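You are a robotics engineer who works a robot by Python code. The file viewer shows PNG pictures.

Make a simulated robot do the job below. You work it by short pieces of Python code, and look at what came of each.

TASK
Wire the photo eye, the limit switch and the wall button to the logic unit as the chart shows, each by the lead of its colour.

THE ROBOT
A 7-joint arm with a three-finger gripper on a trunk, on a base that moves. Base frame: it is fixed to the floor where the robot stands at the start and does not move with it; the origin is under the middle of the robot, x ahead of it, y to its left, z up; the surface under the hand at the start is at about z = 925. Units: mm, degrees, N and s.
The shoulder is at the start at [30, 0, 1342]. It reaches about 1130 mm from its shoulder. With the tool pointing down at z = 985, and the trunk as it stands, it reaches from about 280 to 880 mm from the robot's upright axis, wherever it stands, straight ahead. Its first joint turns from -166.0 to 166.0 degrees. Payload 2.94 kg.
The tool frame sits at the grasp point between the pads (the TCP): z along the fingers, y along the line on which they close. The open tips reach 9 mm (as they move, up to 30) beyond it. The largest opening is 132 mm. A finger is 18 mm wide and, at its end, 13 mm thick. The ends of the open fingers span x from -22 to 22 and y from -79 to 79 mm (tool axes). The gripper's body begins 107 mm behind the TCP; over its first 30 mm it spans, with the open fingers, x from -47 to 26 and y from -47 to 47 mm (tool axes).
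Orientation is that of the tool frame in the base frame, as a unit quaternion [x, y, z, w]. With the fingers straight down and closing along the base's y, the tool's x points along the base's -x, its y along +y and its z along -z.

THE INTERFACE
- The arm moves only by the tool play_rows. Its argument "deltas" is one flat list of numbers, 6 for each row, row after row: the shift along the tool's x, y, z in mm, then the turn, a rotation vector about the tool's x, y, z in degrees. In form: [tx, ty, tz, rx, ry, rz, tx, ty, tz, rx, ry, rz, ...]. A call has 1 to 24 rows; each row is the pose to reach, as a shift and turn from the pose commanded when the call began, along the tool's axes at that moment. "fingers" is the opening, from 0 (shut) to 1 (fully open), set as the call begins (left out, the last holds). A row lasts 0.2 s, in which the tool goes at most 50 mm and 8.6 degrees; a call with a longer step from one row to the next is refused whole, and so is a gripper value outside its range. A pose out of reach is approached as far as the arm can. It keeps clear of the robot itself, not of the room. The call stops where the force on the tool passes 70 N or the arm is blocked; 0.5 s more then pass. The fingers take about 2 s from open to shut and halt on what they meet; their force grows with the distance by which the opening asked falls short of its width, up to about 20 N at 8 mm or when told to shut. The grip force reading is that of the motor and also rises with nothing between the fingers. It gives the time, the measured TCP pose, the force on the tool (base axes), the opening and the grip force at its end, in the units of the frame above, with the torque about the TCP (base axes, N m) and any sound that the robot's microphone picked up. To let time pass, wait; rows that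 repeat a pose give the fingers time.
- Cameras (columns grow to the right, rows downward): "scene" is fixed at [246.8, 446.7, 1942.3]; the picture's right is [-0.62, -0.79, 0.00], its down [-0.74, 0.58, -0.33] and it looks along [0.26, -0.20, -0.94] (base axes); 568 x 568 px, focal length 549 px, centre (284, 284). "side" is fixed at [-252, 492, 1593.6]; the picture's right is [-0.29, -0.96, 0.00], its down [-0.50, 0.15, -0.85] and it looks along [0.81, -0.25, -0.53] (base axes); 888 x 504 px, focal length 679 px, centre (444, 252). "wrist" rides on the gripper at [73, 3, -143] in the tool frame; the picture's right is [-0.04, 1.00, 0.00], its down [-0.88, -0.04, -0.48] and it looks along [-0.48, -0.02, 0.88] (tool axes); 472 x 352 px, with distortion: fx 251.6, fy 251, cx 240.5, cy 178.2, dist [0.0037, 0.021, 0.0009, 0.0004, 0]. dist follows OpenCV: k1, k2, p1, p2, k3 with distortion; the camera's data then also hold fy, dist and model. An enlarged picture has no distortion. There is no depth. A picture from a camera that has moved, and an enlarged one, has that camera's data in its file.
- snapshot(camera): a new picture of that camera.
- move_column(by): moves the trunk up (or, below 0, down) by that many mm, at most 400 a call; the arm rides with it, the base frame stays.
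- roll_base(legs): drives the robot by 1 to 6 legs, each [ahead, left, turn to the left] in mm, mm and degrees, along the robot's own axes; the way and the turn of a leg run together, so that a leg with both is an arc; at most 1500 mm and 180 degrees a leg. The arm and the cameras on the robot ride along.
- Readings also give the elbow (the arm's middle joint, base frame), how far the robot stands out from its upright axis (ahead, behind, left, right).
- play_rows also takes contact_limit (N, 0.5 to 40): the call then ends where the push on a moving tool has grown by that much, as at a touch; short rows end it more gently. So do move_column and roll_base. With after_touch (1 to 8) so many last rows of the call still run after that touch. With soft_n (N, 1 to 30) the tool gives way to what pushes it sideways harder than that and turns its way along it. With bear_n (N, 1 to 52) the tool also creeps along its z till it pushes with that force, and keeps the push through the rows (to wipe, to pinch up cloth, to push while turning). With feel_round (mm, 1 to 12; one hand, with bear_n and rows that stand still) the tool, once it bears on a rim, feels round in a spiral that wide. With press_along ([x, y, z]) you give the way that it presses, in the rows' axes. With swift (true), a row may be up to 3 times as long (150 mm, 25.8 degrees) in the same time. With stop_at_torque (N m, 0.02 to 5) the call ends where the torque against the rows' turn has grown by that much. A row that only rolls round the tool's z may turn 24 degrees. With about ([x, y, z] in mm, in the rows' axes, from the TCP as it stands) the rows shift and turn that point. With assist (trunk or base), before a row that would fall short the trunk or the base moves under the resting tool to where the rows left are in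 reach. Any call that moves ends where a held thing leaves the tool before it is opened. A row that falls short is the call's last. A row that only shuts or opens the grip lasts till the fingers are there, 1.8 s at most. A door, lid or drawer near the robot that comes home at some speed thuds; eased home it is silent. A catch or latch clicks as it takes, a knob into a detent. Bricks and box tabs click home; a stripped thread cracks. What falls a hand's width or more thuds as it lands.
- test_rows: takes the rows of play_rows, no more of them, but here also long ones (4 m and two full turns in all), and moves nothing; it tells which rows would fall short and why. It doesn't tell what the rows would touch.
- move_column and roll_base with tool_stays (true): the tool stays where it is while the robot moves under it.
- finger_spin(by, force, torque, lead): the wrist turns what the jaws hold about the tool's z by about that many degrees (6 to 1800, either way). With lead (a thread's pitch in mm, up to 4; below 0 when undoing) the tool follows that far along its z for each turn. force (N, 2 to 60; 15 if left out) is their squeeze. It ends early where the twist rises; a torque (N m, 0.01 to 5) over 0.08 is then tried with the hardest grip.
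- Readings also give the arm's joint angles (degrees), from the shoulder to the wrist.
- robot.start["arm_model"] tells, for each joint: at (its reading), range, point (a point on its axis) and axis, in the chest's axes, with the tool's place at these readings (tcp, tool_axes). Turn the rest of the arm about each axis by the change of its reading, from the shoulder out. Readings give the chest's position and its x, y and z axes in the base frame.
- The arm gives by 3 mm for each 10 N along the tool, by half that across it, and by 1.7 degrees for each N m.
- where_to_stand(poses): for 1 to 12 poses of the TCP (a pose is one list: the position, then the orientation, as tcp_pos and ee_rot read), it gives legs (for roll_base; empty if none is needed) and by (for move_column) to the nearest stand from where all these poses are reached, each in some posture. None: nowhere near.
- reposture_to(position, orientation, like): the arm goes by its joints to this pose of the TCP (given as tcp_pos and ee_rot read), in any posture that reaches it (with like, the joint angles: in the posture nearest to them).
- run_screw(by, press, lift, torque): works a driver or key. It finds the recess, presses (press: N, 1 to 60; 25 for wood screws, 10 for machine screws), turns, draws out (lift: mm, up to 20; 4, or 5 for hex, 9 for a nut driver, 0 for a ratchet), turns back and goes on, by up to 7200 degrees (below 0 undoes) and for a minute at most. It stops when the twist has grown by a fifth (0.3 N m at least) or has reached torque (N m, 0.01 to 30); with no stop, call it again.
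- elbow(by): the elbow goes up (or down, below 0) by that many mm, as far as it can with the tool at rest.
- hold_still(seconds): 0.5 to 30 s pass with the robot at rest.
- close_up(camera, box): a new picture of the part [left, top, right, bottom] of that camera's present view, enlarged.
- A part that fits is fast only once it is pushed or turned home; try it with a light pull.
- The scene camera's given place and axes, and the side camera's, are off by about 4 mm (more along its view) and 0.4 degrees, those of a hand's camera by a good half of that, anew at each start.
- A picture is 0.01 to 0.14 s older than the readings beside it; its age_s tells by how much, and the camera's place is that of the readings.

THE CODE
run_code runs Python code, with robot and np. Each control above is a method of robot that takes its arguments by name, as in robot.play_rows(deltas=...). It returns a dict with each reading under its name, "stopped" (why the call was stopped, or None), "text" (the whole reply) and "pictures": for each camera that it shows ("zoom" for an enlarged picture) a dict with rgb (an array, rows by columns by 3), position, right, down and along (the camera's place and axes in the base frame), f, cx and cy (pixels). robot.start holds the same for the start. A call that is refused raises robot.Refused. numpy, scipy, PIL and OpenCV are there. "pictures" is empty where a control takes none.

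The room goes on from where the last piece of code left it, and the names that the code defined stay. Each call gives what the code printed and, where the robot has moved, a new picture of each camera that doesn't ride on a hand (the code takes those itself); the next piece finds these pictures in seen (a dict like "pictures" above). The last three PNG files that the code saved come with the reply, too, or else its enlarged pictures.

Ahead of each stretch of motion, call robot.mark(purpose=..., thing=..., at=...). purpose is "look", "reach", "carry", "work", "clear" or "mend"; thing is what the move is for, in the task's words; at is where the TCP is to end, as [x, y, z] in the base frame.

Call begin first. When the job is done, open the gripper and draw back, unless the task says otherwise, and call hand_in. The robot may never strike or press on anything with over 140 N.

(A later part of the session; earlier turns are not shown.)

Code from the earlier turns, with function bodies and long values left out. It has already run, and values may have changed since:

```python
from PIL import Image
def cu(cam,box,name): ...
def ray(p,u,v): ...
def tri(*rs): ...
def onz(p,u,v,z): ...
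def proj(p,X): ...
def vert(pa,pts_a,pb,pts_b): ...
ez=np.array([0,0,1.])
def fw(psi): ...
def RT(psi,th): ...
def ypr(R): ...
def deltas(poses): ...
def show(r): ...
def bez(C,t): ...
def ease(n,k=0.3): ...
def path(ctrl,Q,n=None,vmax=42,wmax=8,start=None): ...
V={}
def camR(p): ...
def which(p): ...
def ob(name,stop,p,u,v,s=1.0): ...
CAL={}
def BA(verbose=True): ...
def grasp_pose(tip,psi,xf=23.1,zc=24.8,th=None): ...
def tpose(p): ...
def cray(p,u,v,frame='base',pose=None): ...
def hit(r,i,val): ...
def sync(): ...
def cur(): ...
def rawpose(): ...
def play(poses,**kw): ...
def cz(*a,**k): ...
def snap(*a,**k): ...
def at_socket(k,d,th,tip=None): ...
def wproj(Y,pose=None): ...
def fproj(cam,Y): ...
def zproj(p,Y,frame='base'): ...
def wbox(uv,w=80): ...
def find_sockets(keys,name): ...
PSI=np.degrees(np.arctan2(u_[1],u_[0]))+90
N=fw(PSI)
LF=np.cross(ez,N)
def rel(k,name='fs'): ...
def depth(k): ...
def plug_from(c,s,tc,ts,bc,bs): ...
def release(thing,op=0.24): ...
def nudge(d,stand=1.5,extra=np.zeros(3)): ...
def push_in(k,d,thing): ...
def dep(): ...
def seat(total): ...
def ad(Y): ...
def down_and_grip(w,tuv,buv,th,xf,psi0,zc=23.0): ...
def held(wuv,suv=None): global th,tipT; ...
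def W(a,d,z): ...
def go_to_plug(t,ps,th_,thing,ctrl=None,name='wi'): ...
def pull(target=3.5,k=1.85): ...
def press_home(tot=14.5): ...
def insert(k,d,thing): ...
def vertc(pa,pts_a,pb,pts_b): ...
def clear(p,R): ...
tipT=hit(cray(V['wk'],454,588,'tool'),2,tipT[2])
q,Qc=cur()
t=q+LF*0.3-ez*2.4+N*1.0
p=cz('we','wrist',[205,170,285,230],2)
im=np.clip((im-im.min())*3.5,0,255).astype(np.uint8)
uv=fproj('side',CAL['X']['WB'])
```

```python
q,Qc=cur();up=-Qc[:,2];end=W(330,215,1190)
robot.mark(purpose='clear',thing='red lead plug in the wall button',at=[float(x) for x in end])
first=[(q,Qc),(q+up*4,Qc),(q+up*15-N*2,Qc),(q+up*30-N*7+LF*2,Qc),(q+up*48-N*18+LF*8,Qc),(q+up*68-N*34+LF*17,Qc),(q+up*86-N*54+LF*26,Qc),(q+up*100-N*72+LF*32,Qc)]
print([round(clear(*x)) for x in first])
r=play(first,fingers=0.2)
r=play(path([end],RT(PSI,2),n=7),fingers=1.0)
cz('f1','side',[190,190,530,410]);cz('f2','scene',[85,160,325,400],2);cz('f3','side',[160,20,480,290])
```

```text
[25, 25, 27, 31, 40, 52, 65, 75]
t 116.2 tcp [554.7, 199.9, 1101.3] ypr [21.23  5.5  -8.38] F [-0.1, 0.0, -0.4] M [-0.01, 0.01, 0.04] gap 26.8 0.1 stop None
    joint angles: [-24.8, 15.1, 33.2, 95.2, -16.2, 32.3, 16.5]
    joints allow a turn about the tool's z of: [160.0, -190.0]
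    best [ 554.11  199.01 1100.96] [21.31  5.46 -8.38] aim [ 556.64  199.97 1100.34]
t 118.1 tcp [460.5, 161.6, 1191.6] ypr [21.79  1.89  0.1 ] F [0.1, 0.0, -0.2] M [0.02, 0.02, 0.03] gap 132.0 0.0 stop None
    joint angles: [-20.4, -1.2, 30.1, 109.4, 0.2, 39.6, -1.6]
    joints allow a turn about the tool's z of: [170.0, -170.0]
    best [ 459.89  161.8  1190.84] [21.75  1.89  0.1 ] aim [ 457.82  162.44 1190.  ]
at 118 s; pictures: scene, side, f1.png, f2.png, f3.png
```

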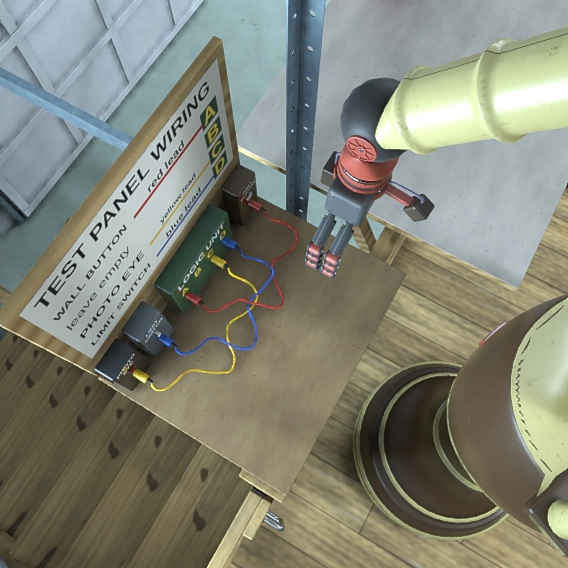

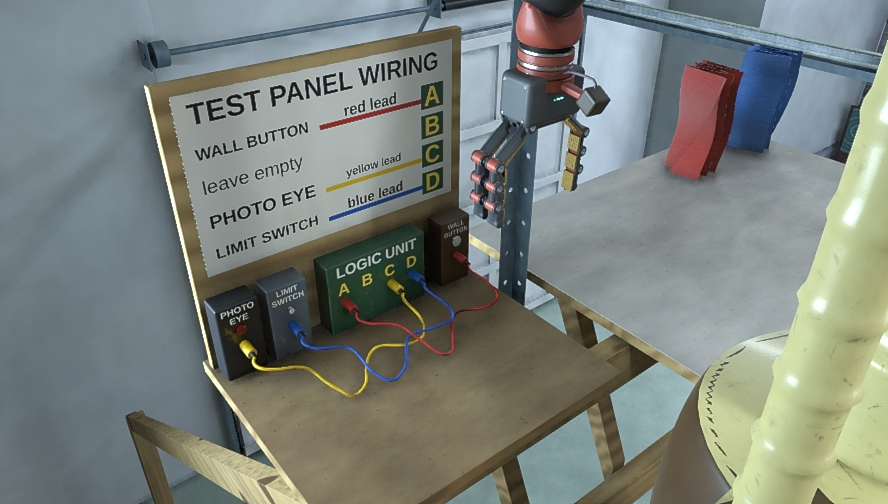

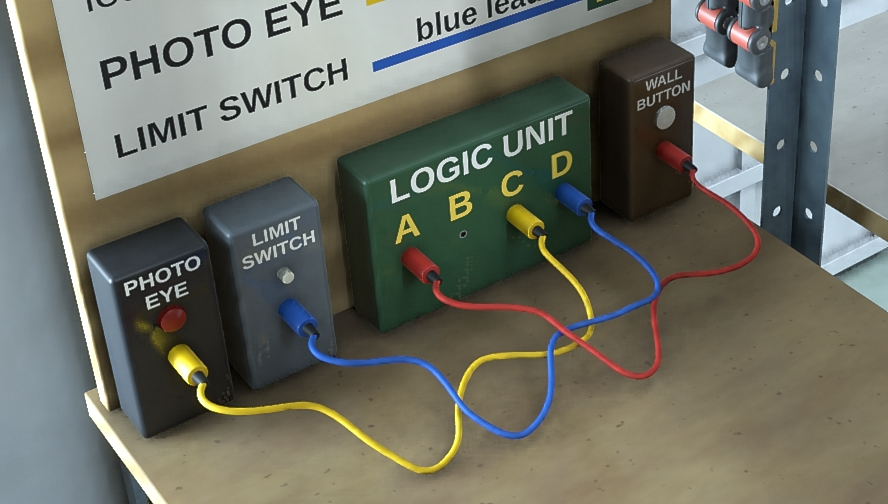

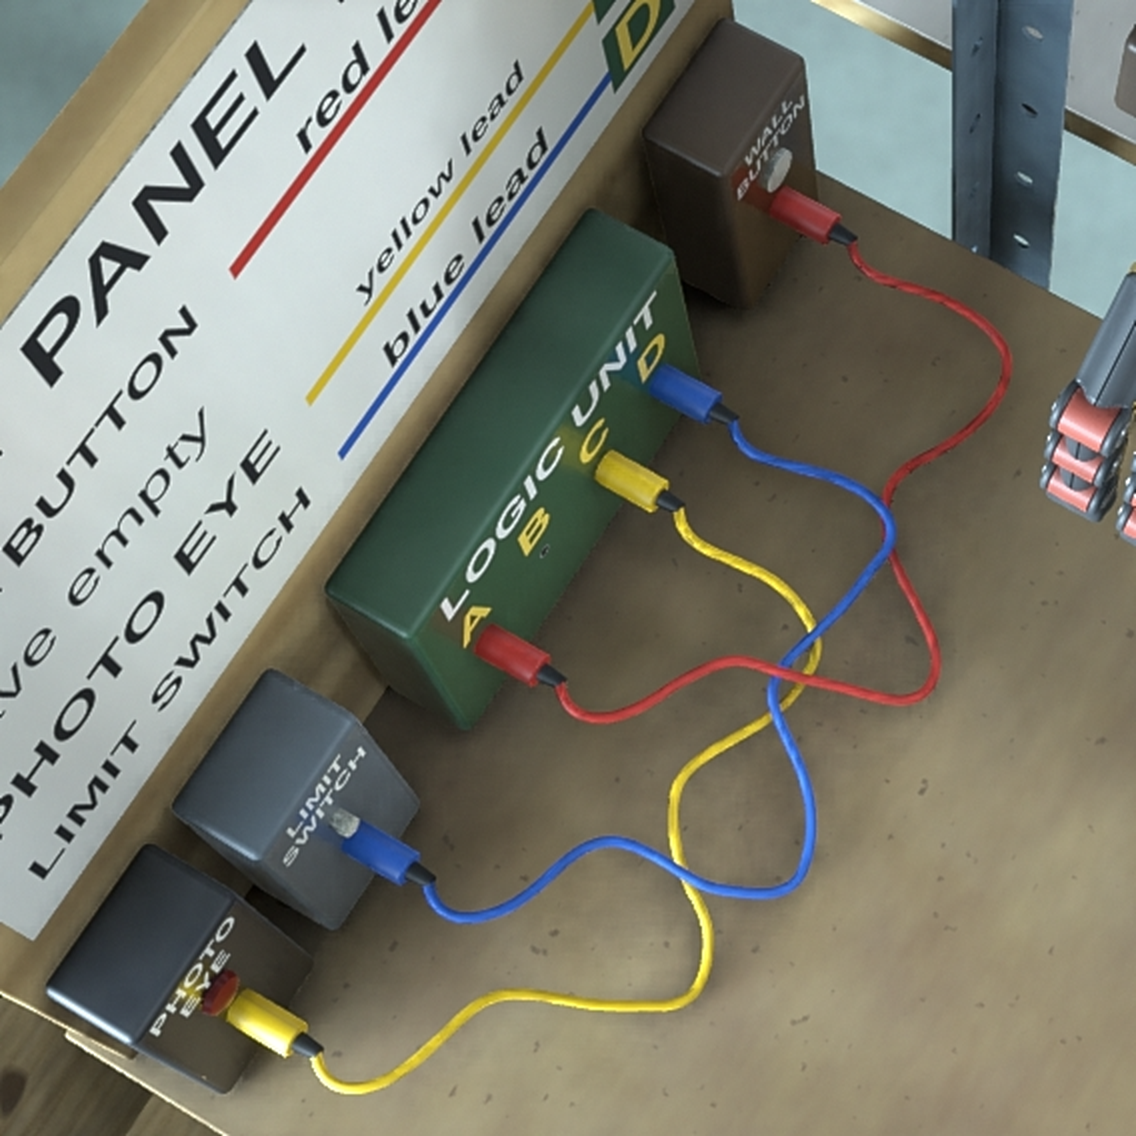

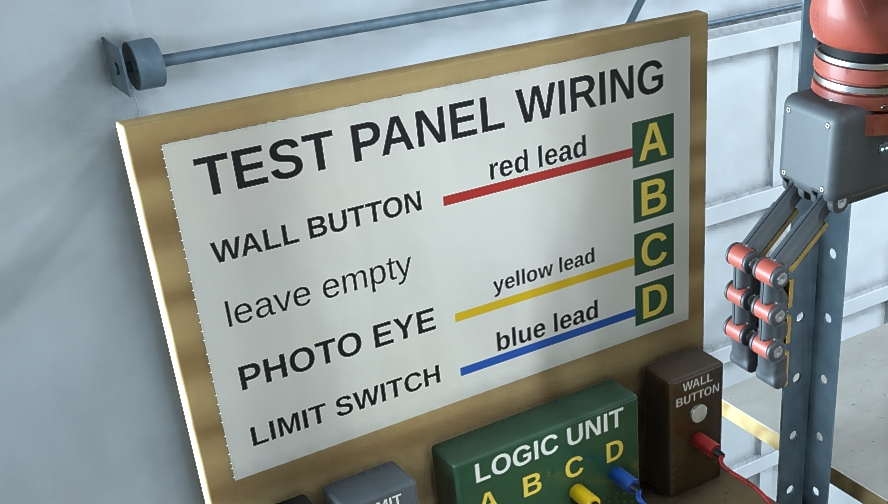

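Request:
hand_in()

```text
Handed in.
```

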